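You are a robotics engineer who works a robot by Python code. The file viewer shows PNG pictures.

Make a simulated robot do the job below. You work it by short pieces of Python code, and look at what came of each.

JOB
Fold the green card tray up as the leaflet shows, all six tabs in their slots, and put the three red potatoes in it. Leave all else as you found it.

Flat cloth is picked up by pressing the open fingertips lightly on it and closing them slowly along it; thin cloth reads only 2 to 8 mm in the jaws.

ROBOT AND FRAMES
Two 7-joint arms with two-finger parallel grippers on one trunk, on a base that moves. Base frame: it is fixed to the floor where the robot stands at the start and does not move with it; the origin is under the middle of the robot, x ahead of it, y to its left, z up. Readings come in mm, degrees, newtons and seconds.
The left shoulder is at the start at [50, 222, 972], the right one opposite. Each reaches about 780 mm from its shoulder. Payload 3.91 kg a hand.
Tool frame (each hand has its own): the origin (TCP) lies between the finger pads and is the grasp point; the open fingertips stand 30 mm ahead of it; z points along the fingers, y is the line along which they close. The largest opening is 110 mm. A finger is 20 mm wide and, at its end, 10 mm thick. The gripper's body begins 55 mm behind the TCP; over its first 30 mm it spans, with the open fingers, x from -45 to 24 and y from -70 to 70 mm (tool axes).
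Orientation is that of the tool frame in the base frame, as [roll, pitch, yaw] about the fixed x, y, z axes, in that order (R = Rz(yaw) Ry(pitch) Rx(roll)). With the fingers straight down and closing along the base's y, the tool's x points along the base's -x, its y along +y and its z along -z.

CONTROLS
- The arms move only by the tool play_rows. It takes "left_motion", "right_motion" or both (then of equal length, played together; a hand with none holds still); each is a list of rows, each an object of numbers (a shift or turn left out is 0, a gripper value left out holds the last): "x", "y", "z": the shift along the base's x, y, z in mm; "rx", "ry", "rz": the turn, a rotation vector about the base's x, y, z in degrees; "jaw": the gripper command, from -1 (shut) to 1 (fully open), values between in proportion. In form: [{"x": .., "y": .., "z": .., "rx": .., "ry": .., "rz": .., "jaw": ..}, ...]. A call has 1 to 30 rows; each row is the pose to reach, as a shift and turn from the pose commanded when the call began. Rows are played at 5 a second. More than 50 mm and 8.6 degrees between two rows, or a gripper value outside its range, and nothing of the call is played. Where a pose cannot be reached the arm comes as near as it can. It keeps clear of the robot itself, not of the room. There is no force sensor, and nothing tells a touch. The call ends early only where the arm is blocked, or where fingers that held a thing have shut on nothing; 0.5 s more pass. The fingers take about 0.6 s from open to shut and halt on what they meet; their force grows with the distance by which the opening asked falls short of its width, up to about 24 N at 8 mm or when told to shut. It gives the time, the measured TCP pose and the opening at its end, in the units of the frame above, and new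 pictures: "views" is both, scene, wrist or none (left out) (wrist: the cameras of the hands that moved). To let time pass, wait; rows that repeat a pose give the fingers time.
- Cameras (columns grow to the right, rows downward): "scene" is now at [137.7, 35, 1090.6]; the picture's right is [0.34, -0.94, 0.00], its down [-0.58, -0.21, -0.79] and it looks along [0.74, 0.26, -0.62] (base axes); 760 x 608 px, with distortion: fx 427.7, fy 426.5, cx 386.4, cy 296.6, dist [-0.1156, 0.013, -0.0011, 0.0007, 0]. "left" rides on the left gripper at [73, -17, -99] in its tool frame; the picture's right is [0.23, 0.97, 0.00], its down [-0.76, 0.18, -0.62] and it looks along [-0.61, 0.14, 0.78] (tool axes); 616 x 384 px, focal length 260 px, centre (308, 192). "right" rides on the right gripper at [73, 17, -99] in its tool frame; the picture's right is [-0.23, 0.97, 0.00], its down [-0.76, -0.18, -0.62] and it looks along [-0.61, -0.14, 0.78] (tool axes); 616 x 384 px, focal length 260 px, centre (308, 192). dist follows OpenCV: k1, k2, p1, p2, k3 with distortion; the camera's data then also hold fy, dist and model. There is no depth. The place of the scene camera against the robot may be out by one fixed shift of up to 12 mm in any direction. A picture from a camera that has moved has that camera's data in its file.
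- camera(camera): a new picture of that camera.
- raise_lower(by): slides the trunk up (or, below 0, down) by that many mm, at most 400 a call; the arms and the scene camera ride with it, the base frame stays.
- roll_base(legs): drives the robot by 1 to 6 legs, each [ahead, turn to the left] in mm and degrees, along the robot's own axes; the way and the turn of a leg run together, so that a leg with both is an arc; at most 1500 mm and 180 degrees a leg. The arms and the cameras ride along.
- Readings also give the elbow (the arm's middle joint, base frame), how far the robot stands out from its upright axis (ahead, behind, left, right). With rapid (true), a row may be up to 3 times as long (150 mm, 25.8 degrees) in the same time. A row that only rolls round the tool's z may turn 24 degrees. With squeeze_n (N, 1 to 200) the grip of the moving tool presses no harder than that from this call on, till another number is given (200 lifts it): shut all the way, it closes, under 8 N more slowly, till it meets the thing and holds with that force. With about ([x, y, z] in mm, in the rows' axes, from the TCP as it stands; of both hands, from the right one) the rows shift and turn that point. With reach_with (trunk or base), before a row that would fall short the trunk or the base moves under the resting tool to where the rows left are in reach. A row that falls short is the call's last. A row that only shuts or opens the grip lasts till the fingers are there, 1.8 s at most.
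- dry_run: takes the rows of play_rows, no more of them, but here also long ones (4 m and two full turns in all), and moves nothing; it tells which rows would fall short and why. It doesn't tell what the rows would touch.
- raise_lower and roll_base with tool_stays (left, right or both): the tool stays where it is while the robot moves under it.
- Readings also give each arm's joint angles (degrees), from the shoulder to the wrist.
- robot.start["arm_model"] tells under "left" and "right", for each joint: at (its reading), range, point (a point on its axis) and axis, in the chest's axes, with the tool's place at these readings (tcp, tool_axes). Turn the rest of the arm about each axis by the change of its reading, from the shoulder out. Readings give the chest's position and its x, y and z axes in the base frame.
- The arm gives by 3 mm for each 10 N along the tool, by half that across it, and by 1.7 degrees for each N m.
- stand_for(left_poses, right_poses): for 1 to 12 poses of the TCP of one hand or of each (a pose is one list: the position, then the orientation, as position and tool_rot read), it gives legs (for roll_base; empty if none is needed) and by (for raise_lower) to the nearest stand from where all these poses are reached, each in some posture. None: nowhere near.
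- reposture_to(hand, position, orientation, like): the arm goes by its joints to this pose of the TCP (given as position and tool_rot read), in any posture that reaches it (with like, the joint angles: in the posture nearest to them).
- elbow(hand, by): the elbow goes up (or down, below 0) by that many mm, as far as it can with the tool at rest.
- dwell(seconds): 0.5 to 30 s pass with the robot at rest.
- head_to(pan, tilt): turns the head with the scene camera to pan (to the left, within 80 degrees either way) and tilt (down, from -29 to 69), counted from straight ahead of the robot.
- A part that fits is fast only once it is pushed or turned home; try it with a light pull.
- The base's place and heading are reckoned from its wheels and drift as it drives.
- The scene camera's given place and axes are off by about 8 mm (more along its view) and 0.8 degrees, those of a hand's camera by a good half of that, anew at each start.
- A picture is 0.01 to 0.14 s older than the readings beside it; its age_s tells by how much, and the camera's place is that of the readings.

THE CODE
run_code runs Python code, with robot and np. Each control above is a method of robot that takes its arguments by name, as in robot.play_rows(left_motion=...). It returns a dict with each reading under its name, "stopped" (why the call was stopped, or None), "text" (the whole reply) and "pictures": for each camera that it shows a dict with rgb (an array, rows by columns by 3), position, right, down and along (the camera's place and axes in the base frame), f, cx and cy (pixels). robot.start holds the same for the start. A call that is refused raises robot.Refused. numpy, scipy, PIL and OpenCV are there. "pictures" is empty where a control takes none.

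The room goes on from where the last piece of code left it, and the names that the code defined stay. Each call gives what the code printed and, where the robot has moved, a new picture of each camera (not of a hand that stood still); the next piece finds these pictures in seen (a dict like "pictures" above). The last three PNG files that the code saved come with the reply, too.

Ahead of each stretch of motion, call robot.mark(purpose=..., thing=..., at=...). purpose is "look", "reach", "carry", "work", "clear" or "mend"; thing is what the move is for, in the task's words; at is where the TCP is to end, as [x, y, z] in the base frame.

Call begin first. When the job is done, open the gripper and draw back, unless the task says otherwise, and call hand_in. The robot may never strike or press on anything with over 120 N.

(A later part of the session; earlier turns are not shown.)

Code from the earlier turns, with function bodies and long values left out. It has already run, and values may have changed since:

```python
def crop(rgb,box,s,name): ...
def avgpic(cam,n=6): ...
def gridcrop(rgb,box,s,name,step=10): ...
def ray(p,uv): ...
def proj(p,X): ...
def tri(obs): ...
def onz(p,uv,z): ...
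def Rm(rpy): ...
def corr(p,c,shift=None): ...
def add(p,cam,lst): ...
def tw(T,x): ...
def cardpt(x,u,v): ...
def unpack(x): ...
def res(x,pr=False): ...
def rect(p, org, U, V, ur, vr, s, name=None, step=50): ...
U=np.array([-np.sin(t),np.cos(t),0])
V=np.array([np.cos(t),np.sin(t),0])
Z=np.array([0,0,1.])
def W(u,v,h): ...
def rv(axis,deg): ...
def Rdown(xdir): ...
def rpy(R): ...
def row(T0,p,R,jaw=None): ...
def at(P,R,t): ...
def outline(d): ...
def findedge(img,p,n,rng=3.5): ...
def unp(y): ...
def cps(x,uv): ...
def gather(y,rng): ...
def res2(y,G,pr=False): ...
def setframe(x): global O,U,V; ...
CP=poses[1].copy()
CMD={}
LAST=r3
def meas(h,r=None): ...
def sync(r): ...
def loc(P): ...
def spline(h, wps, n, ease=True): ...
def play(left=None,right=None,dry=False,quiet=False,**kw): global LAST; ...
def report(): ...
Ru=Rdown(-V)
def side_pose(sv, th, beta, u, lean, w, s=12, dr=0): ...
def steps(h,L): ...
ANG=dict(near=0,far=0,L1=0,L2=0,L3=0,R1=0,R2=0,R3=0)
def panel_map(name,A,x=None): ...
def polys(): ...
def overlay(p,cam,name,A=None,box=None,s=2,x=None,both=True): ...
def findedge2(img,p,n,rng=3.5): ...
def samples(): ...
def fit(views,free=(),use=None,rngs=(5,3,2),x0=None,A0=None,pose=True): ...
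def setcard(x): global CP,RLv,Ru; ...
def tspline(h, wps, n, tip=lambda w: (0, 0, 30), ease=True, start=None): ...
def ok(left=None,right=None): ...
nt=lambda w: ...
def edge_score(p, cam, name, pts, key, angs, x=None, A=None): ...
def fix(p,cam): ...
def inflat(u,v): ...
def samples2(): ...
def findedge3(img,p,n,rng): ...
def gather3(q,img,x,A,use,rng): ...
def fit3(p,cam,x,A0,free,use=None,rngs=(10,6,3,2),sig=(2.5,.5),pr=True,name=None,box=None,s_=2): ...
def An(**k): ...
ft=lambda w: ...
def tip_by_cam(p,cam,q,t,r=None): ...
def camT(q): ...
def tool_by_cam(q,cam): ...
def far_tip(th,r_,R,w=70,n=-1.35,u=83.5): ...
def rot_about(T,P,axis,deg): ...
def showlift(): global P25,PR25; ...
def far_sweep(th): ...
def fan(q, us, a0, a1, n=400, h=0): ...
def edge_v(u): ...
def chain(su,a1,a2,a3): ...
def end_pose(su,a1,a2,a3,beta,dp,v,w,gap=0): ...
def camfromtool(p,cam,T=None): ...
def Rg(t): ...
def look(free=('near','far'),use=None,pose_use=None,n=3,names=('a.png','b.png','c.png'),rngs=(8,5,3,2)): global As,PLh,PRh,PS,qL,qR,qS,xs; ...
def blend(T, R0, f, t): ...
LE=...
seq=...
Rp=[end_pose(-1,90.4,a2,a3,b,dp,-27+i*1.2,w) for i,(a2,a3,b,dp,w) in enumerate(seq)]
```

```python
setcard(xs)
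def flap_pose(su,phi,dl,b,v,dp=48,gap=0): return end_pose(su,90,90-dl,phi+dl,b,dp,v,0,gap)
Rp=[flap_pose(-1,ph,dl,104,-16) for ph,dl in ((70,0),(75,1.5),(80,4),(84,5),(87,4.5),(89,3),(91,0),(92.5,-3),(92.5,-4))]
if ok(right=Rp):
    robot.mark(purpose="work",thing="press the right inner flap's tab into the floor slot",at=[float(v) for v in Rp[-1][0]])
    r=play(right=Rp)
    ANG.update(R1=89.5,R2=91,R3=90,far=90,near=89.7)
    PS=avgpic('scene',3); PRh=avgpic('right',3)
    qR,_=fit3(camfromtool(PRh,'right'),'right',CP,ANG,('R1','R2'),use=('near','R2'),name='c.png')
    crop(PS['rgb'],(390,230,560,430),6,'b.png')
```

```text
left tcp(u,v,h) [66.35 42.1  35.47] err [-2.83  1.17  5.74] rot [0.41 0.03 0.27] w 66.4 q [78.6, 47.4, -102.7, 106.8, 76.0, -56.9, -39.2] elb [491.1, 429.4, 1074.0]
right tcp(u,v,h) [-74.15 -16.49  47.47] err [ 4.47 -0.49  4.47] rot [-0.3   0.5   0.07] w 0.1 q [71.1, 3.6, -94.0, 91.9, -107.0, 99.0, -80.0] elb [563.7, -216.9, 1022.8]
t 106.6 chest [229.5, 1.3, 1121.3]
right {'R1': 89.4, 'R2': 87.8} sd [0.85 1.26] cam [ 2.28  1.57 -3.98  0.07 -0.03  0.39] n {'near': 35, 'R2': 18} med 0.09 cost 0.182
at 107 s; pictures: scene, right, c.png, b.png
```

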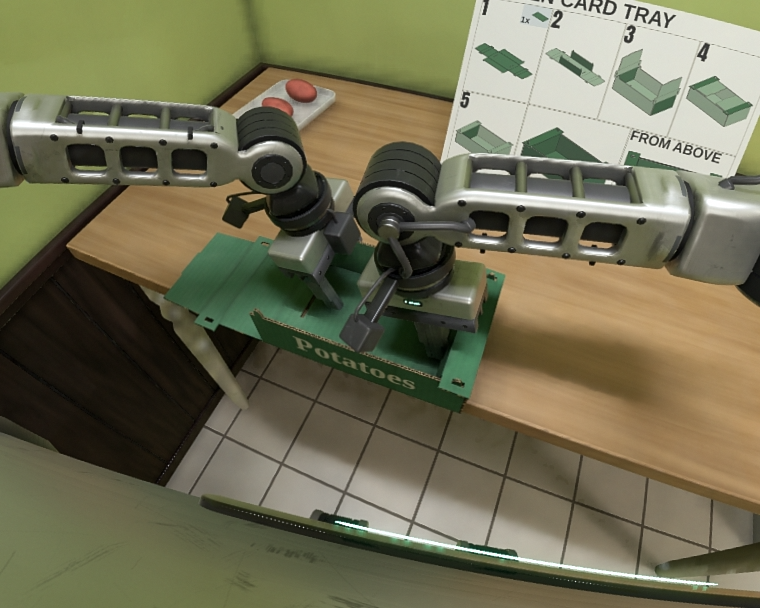

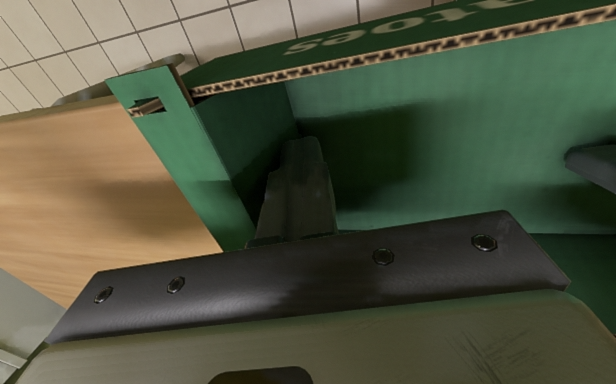

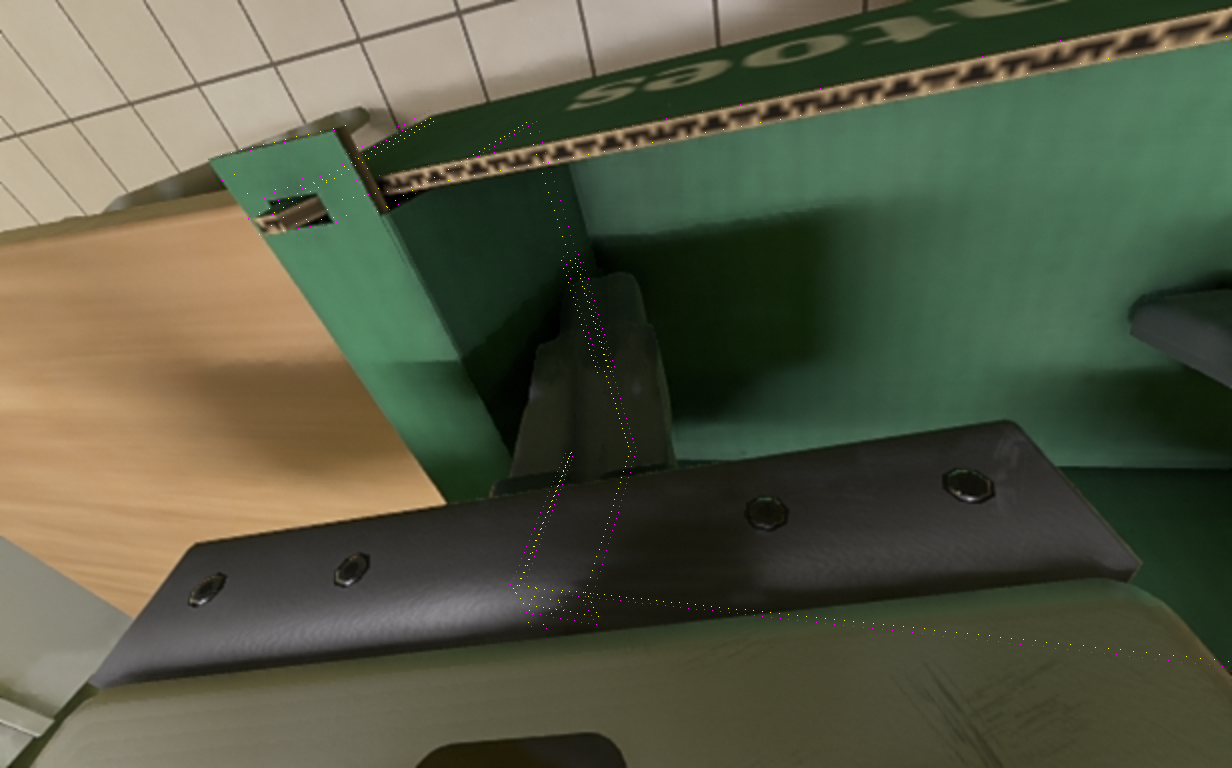

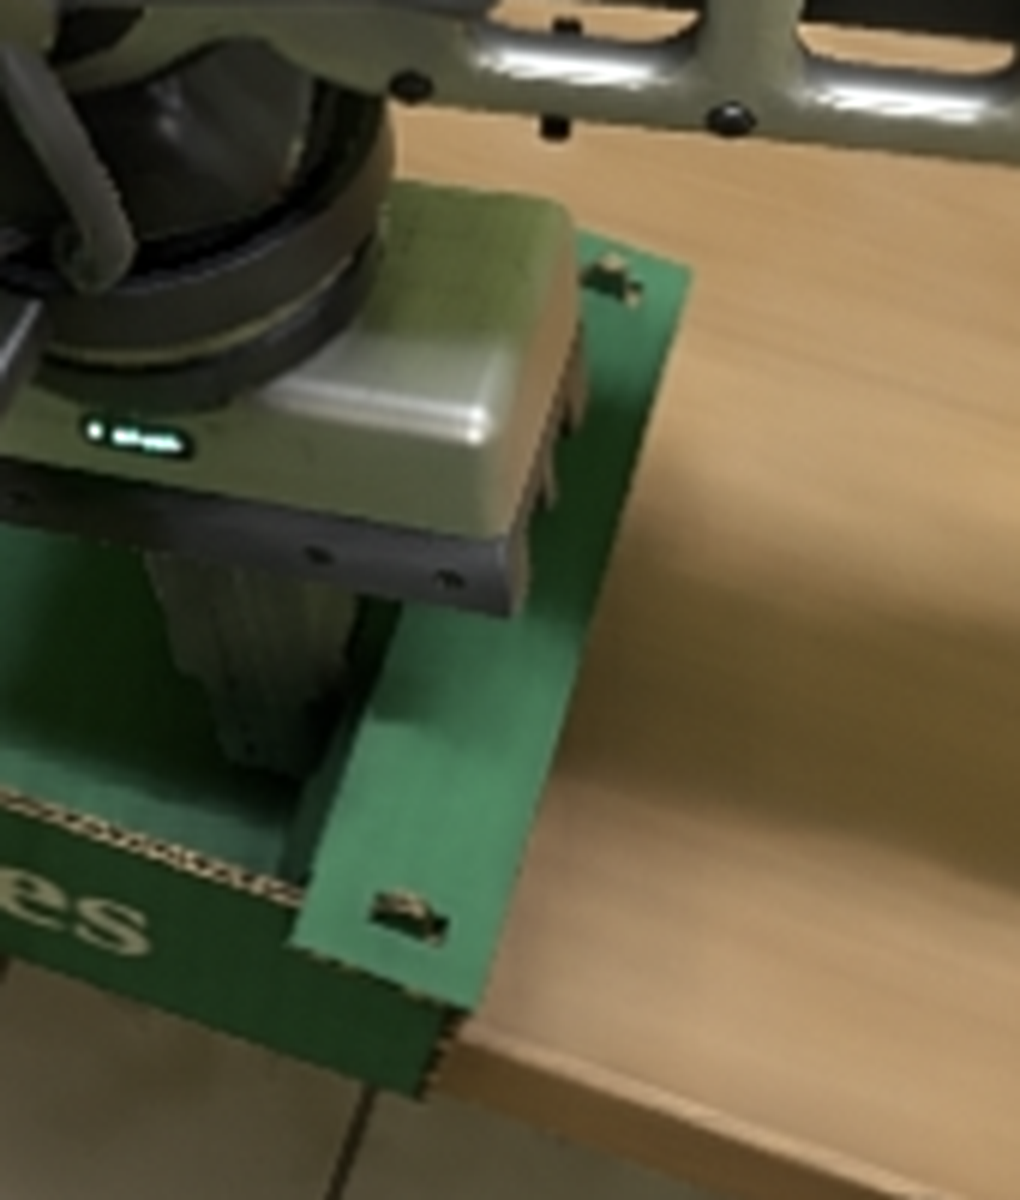

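```python
p,R=CMD['right']
r=play(right=[(p+Z*3+U*1,R,0),(p+Z*6,R,0),(p+Z*6-U*0.7,R,0)])
def rlook():
    global PS,PRh,qR
    PS=avgpic('scene',3); PRh=avgpic('right',6)
    qR,A=fit3(camfromtool(PRh,'right'),'right',CP,ANG,('R1','R2'),use=('near','R2'))
    q=dict(qR); q['rgb']=np.clip((PRh['rgb']/255.)**0.5*340,0,255).astype(np.uint8); A['R3']=270-A['R1']-A['R2']
    overlay(q,'right','c.png',A,box=(90,40,370,200),s=5)
    crop(np.clip((PS['rgb']/255.)**0.6*320,0,255).astype(np.uint8),(390,230,560,430),6,'b.png')
rlook()
```

```text
left tcp(u,v,h) [66.15 42.14 35.47] err [-3.03  1.2   5.74] rot [0.41 0.03 0.27] w 66.4 q [78.6, 47.4, -102.7, 106.9, 76.0, -57.0, -39.2] elb [491.5, 428.0, 1074.8]
right tcp(u,v,h) [-79.52 -15.83  46.17] err [-0.2   0.17 -2.83] rot [-0.2   0.    0.07] w 0.1 q [71.2, 4.3, -94.1, 92.7, -106.8, 99.3, -79.8] elb [561.3, -224.0, 1022.4]
t 107.5 chest [230.1, 0.8, 1121.1]
right {'R1': 89.0, 'R2': 87.7} sd [0.82 1.26] cam [ 2.11  1.72 -4.54  0.14 -0.13  0.44] n {'near': 33, 'R2': 18} med 0.12 cost 0.196
at 108 s; pictures: scene, right, c.png, b.png
```

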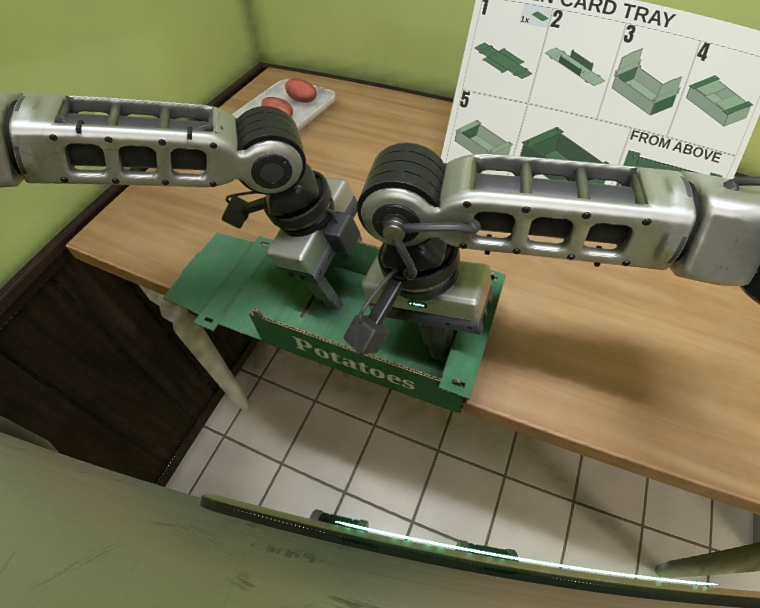

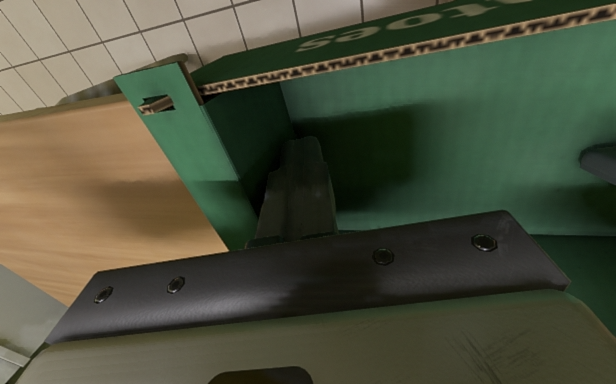

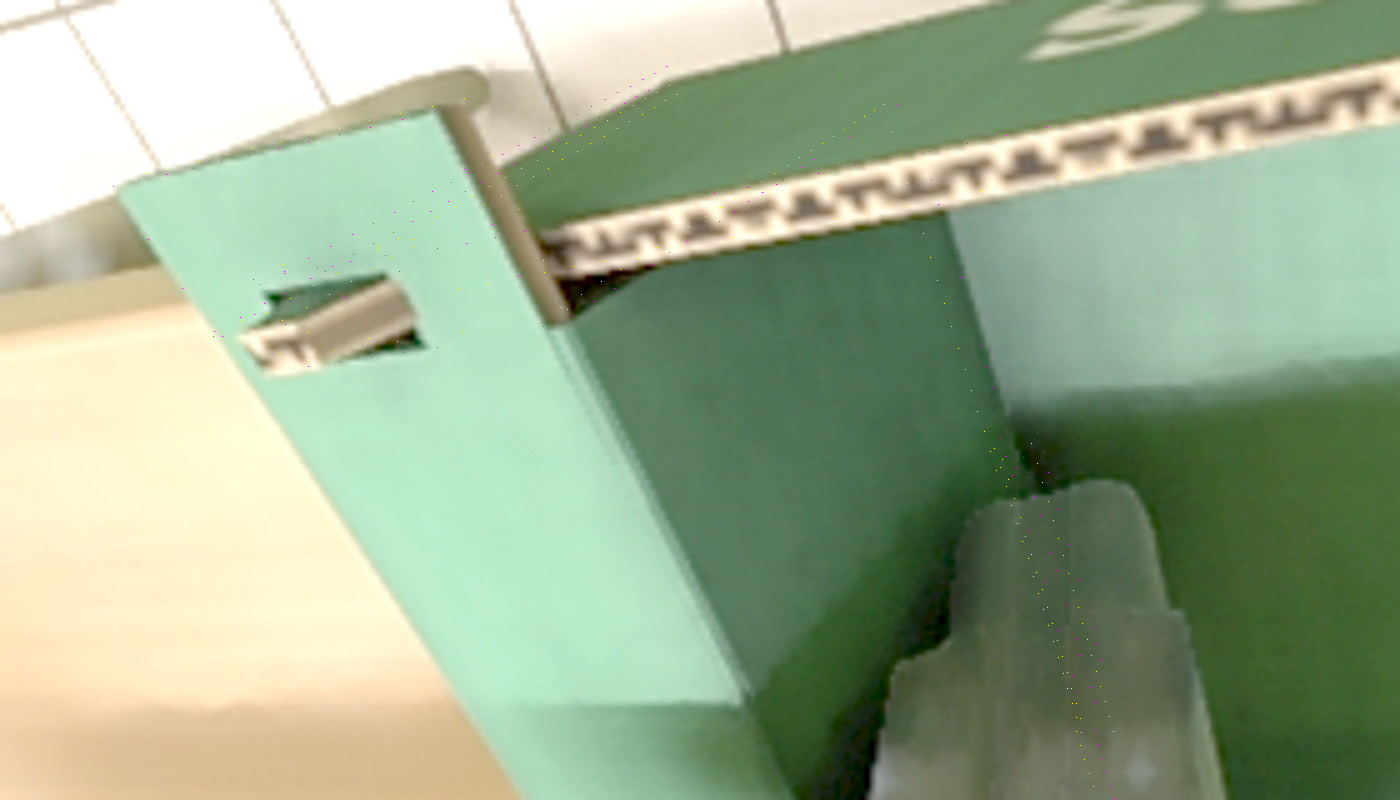

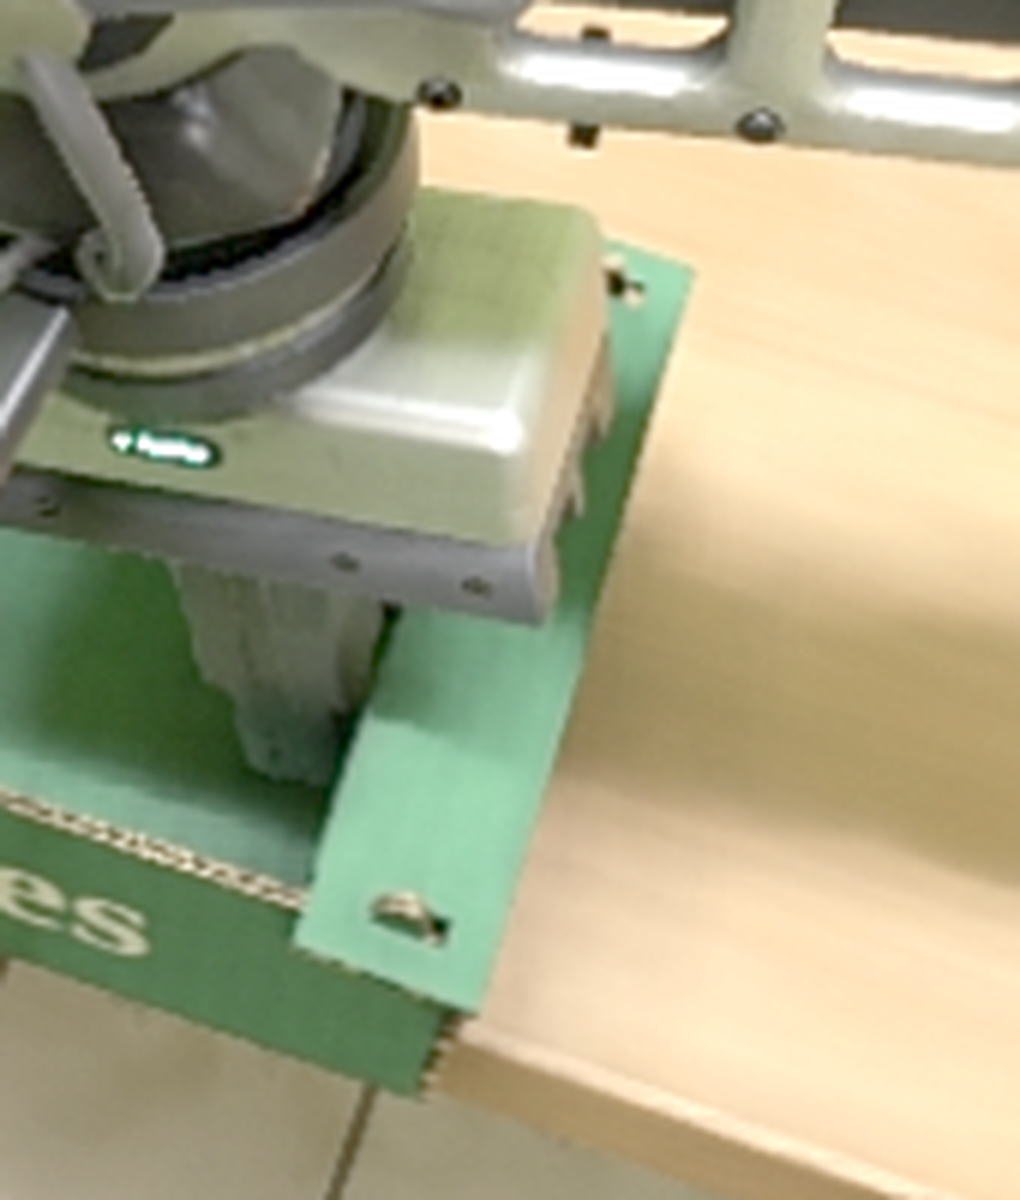

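```python
p,R=CMD['right']; PRa=PRh
r=play(right=[(p-U*1.0-Z*1,R,0),(p-U*1.2-Z*5,R,0),(p-U*1.2-Z*7.5,R,0)])
rlook()
```

```text
left tcp(u,v,h) [66.15 42.14 35.47] err [-3.03  1.2   5.74] rot [0.41 0.03 0.27] w 66.4 q [78.6, 47.4, -102.7, 106.8, 76.0, -56.9, -39.2] elb [491.5, 428.0, 1074.8]
right tcp(u,v,h) [-78.87 -14.52  41.67] err [1.65 1.48 0.17] rot [-0.3   0.1   0.17] w 0.1 q [70.8, 4.4, -94.6, 92.7, -107.4, 98.7, -79.9] elb [563.7, -223.7, 1019.6]
t 108.4 chest [229.9, 1.0, 1121.2]
right {'R1': 90.6, 'R2': 85.7} sd [0.61 1.03] cam [ 2.56 -0.43 -5.61  0.   -0.21  0.37] n {'near': 33, 'R2': 18} med 0.11 cost 0.171
at 108 s; pictures: scene, right, c.png, b.png
```

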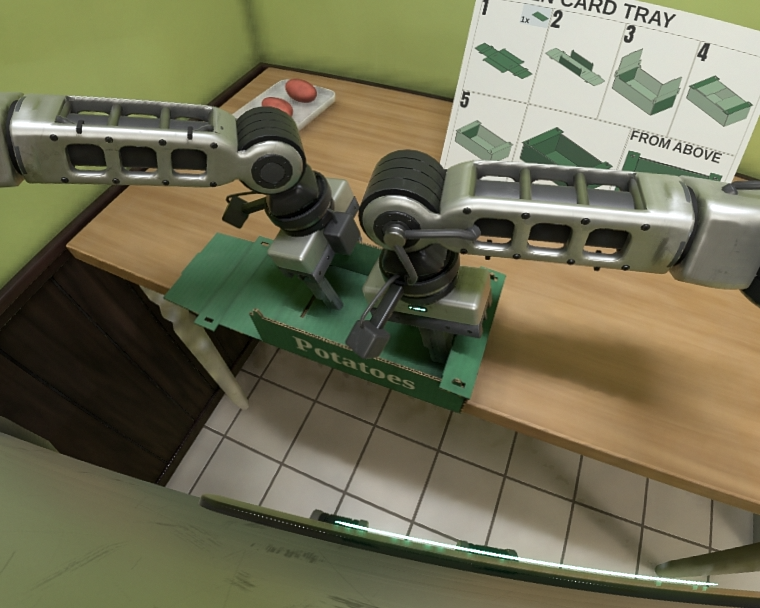

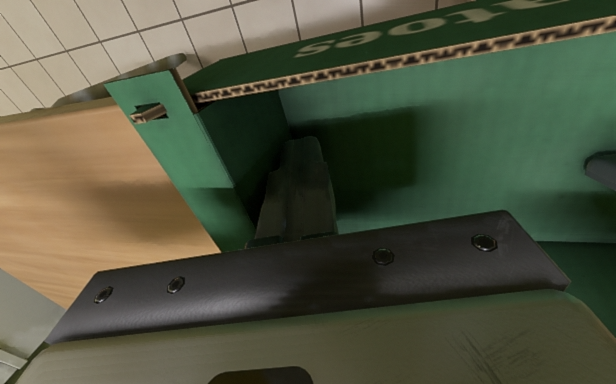

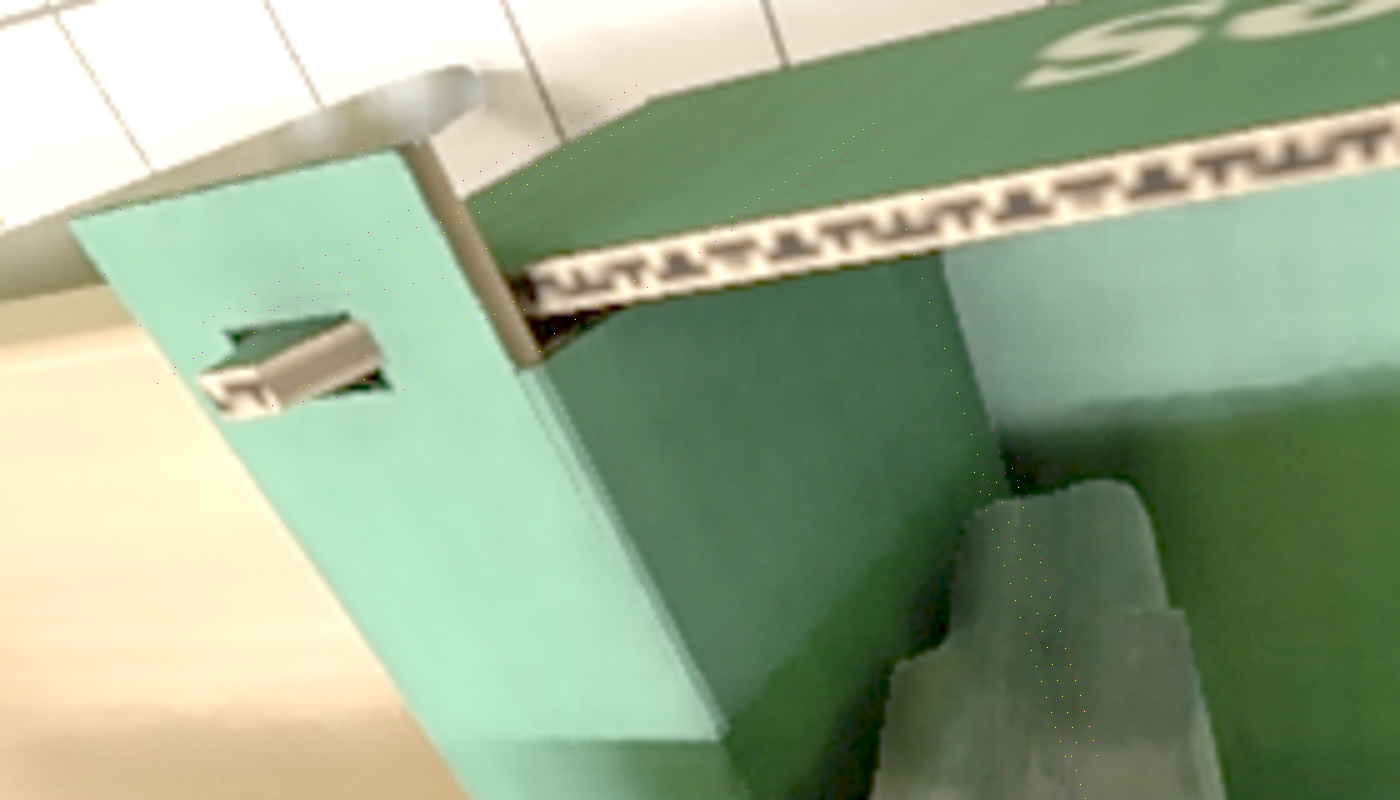

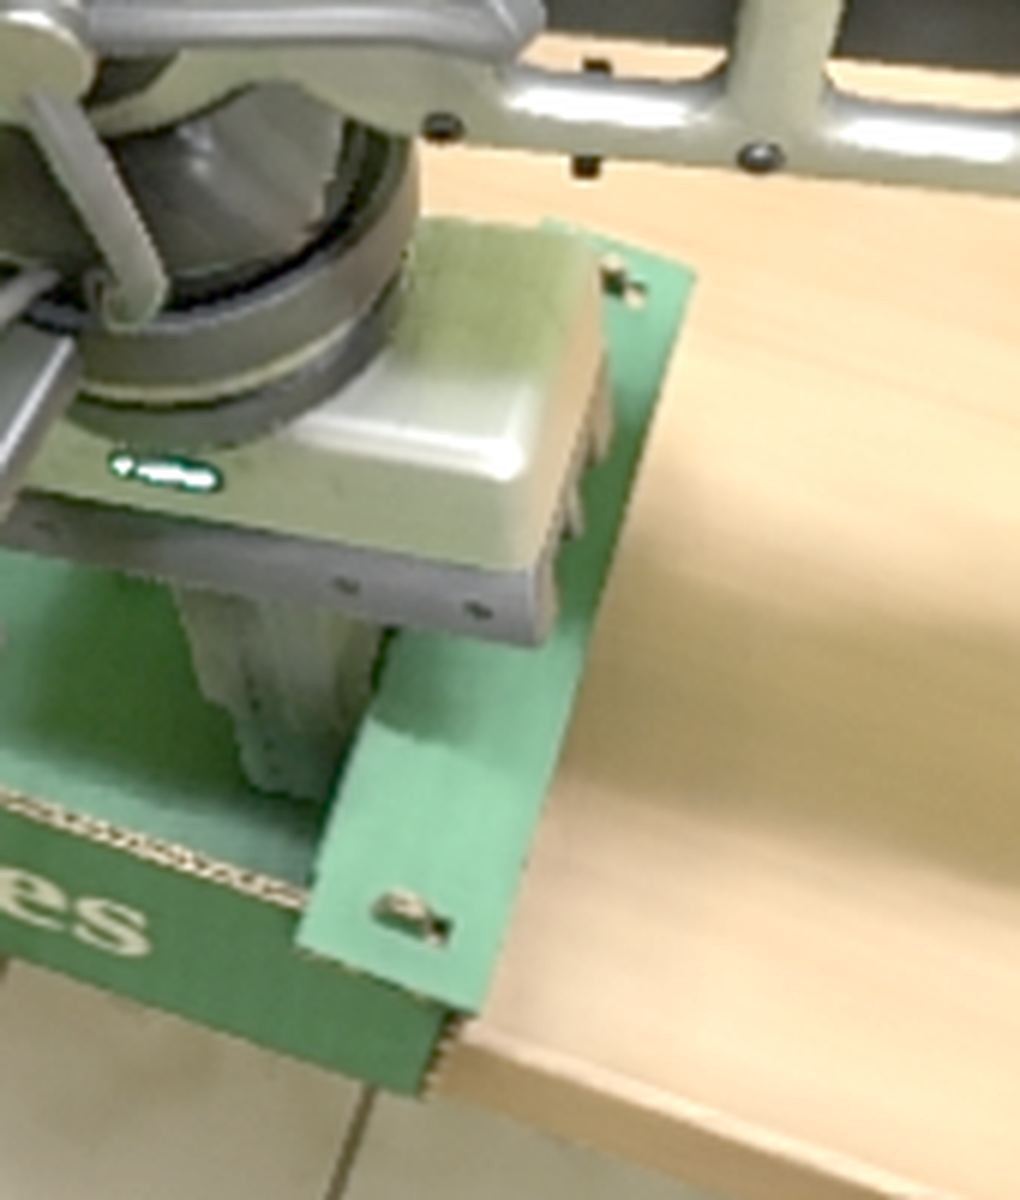

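```python
t0=loc(tw(CMD['right'],(0,0,30))); print(t0)
Rp=tspline('right',[(0.4,W(t0[0]+6,t0[1],t0[2]),CMD['right'][1],0),(1,W(t0[0]+24,t0[1]+6,t0[2]+10),rv(V,-6)@Ru,0)],6)
robot.mark(purpose="clear",thing="right inner flap",at=[float(v) for v in Rp[-1][0]])
r=play(right=Rp)
rlook()
```

```text
[-87.78 -16.    12.39]
left tcp(u,v,h) [66.15 42.14 35.47] err [-3.03  1.2   5.74] rot [0.41 0.03 0.27] w 66.4 q [78.6, 47.4, -102.7, 106.9, 76.0, -57.0, -39.2] elb [491.5, 428.0, 1074.8]
right tcp(u,v,h) [-61.05  -9.82  51.97] err [-0.41  0.18 -0.26] rot [-0.1  -0.2   0.07] w 0.1 q [70.7, 5.9, -91.8, 93.9, -108.5, 93.7, -80.9] elb [565.4, -228.7, 1025.2]
t 110.4 chest [230.0, 0.8, 1121.2]
right {'R1': 84.7, 'R2': 92.5} sd [2.3 2.6] cam [-0.7   0.35 -2.61  0.06 -0.37  0.31] n {'near': 13, 'R2': 18} med 0.08 cost 0.041
at 110 s; pictures: scene, right, c.png, b.png
```

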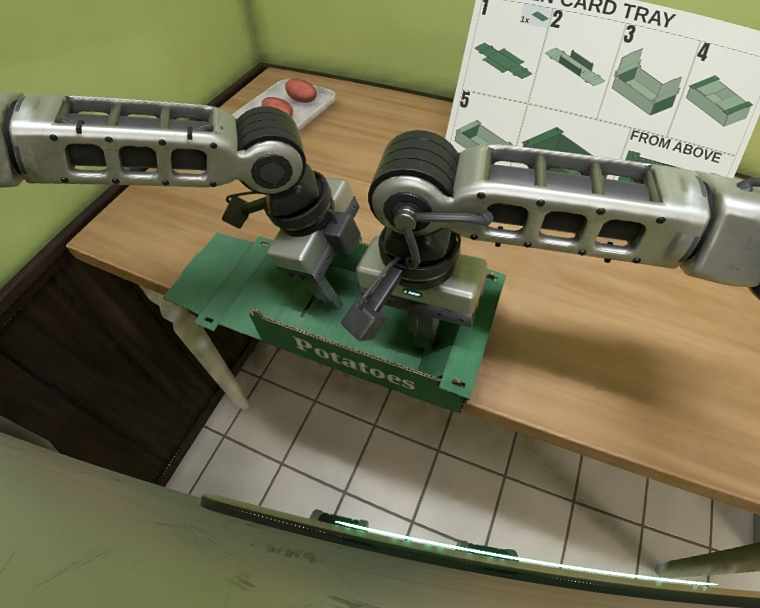

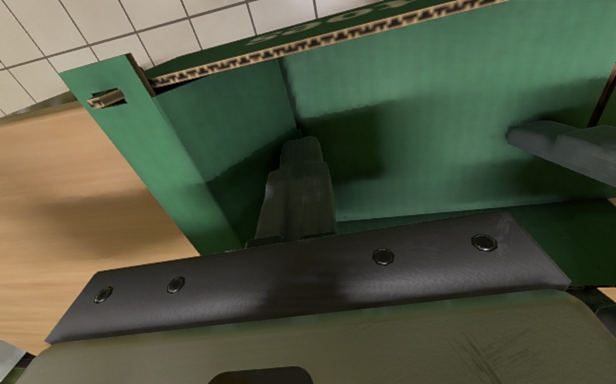

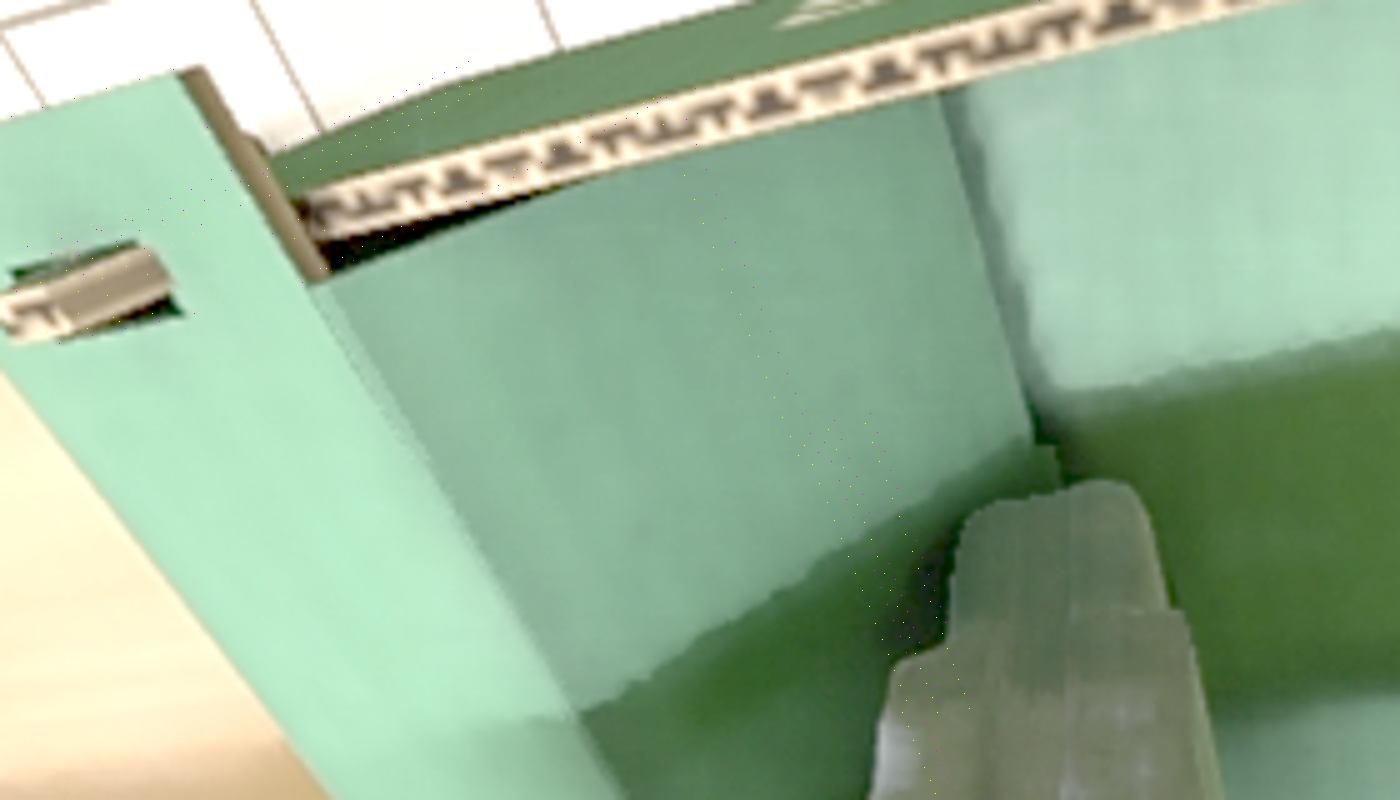

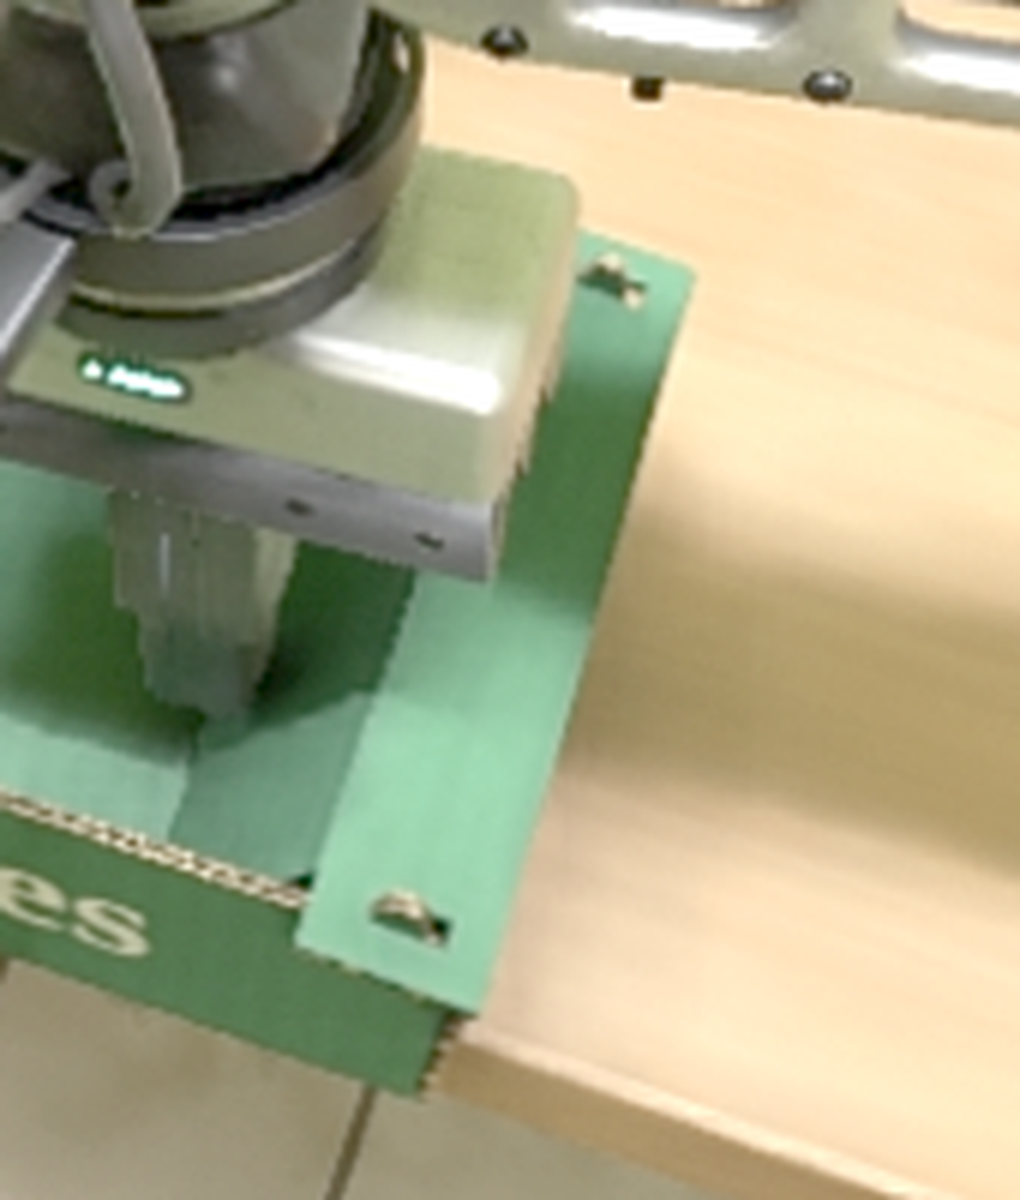

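```python
PRb=PRh
gam=lambda p,g=0.6: np.clip((p['rgb']/255.)**g*310,0,255).astype(np.uint8)
gridcrop(gam(PRb),(50,40,190,130),10,'a.png')
gridcrop(gam(PRa),(105,45,245,135),10,'b.png')
gridcrop(gam(PRa,0.4),(260,70,340,150),12,'c.png')
```

```text
at 110 s; pictures: a.png, b.png, c.png
```

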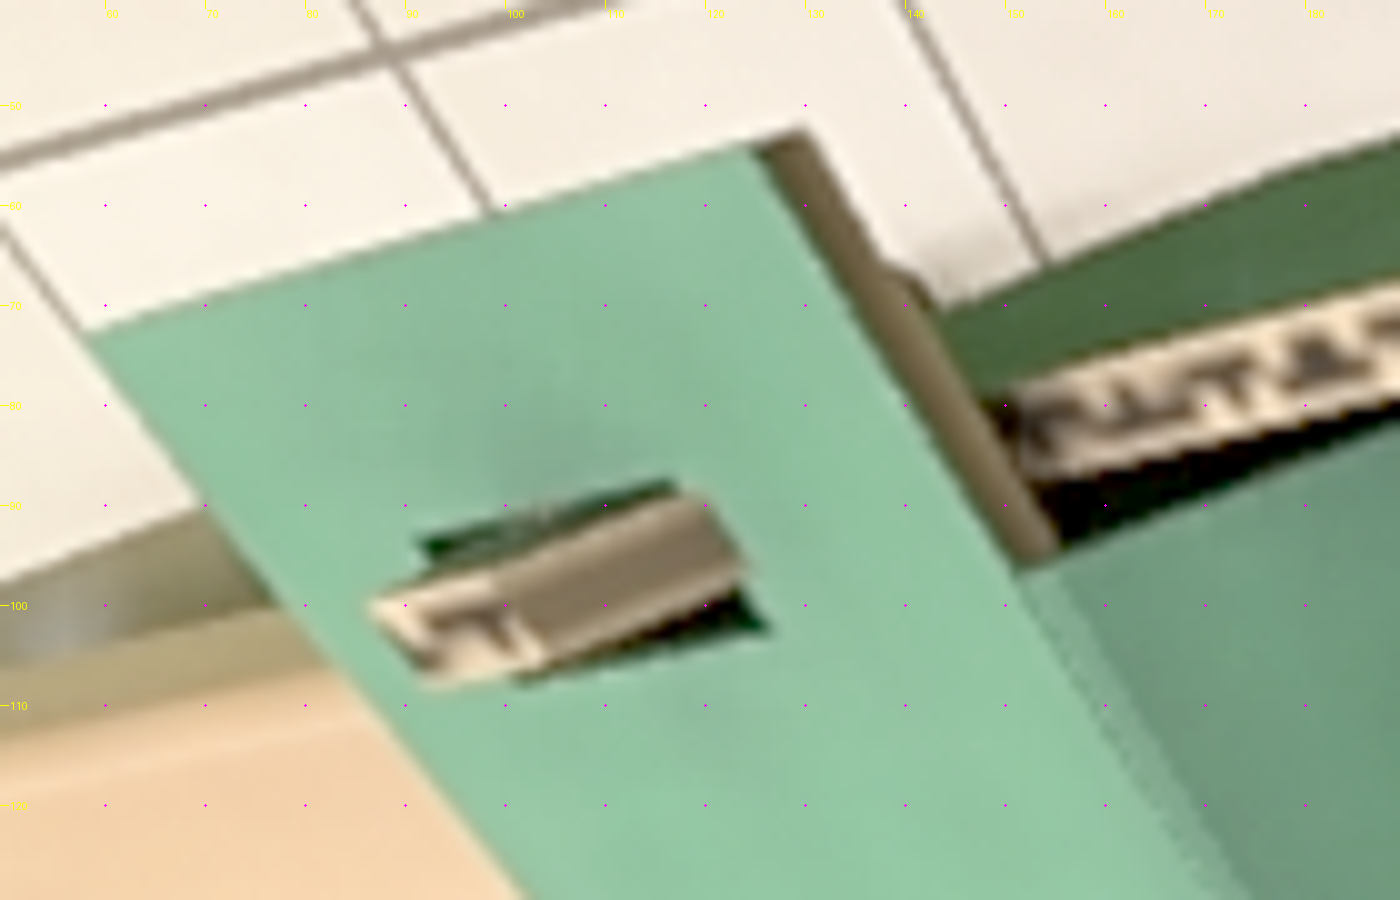

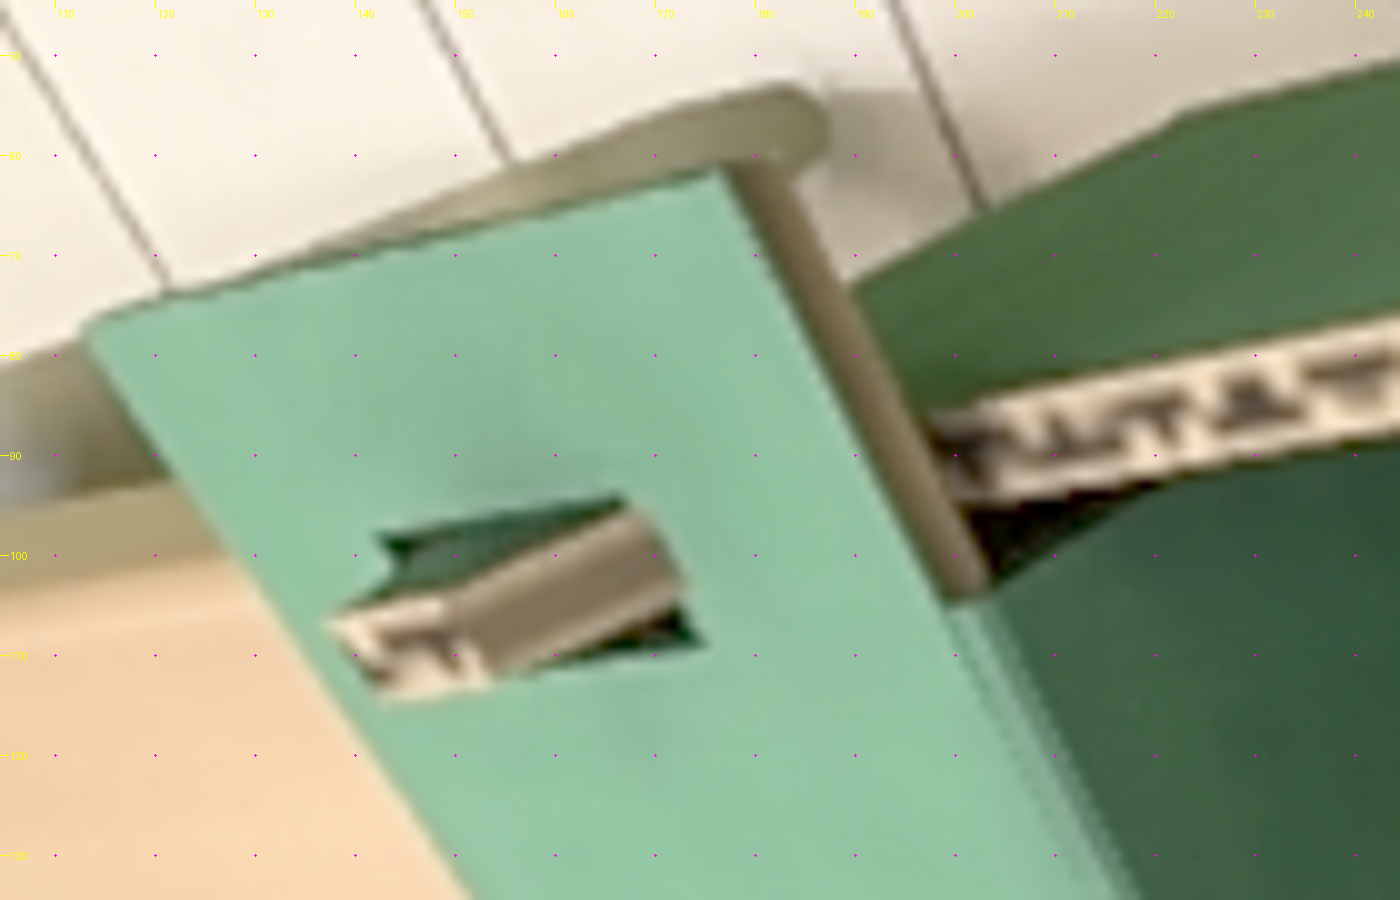

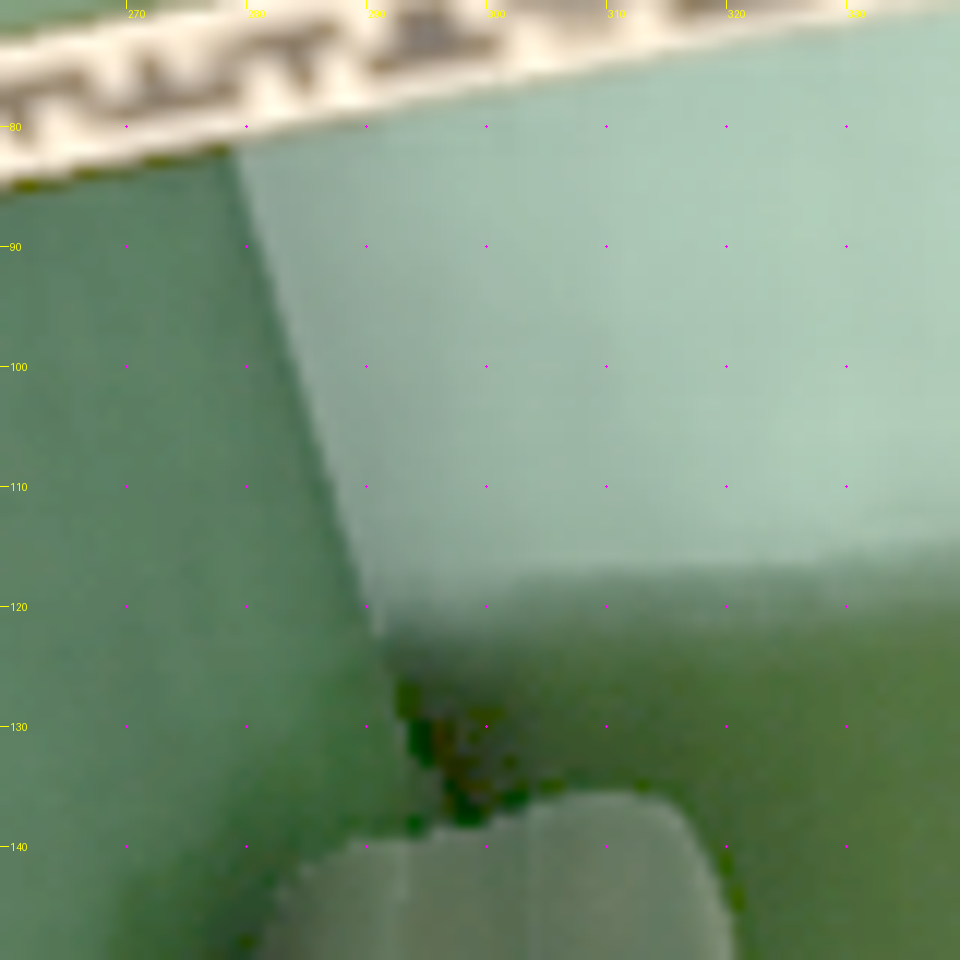

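```python
Rl30=rv(V,30)@Ru
Rp=tspline('right',[(0.18,W(-66,-8,42),rv(V,-4)@Ru,0),(0.36,W(-86,-4,68),Ru,0),(0.55,W(-103,0,69.5),rv(V,1)@Ru,34),(0.85,W(-104,0,68),Rl30,31),(1,W(-104,0,60),Rl30,29)],17,ft)
print(steps('right',Rp))
if ok(right=Rp):
    robot.mark(purpose="mend",thing="right ledge: press it home on its tabs",at=[float(v) for v in Rp[-1][0]])
    r=play(right=Rp)
    PS=avgpic('scene',3); PRh=avgpic('right',6)
    qR,A=fit3(camfromtool(PRh,'right'),'right',CP,An(R3=45),('R1','R2'),use=('near','R2','base'),name='c.png')
    T=tool_by_cam(qR,'right'); w=LAST['right_width']; print(loc(tw(T,ft(w))),loc(tw(T,nt(w))),loc(tw(meas('right'),ft(w))))
    crop(gam(PS),(390,230,560,430),6,'b.png'); gridcrop(gam(PRh),(200,20,380,140),8,'a.png')
```

```text
(np.float64(14.241565878745684), np.float64(8.131259391047834))
left tcp(u,v,h) [65.66 42.23 36.07] err [-3.52  1.29  6.34] rot [ 0.52 -0.27  0.15] w 66.3 q [78.5, 47.4, -102.7, 106.8, 76.0, -56.6, -39.1] elb [490.7, 431.8, 1076.0]
right tcp(u,v,h) [-132.46    0.47   83.27] err [-0.9   0.47  4.54] rot [-0.2   0.7   0.07] w 30.5 q [59.5, 43.0, -80.2, 122.6, -113.5, 61.4, -92.7] elb [481.3, -407.9, 1010.5]
t 114.1 chest [229.5, 0.5, 1121.3]
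right {'R1': 89.5, 'R2': 91.0} sd [30. 30.] cam [ 0.47 -0.53 -1.03  0.22  0.31  0.05] n {'base': 13} med 0.26 cost 0.247
[-102.79   -0.77   66.3 ] [-128.93   -0.6    50.58] [-104.03    0.5    65.26]
at 114 s; pictures: scene, right, c.png, b.png, a.png
```

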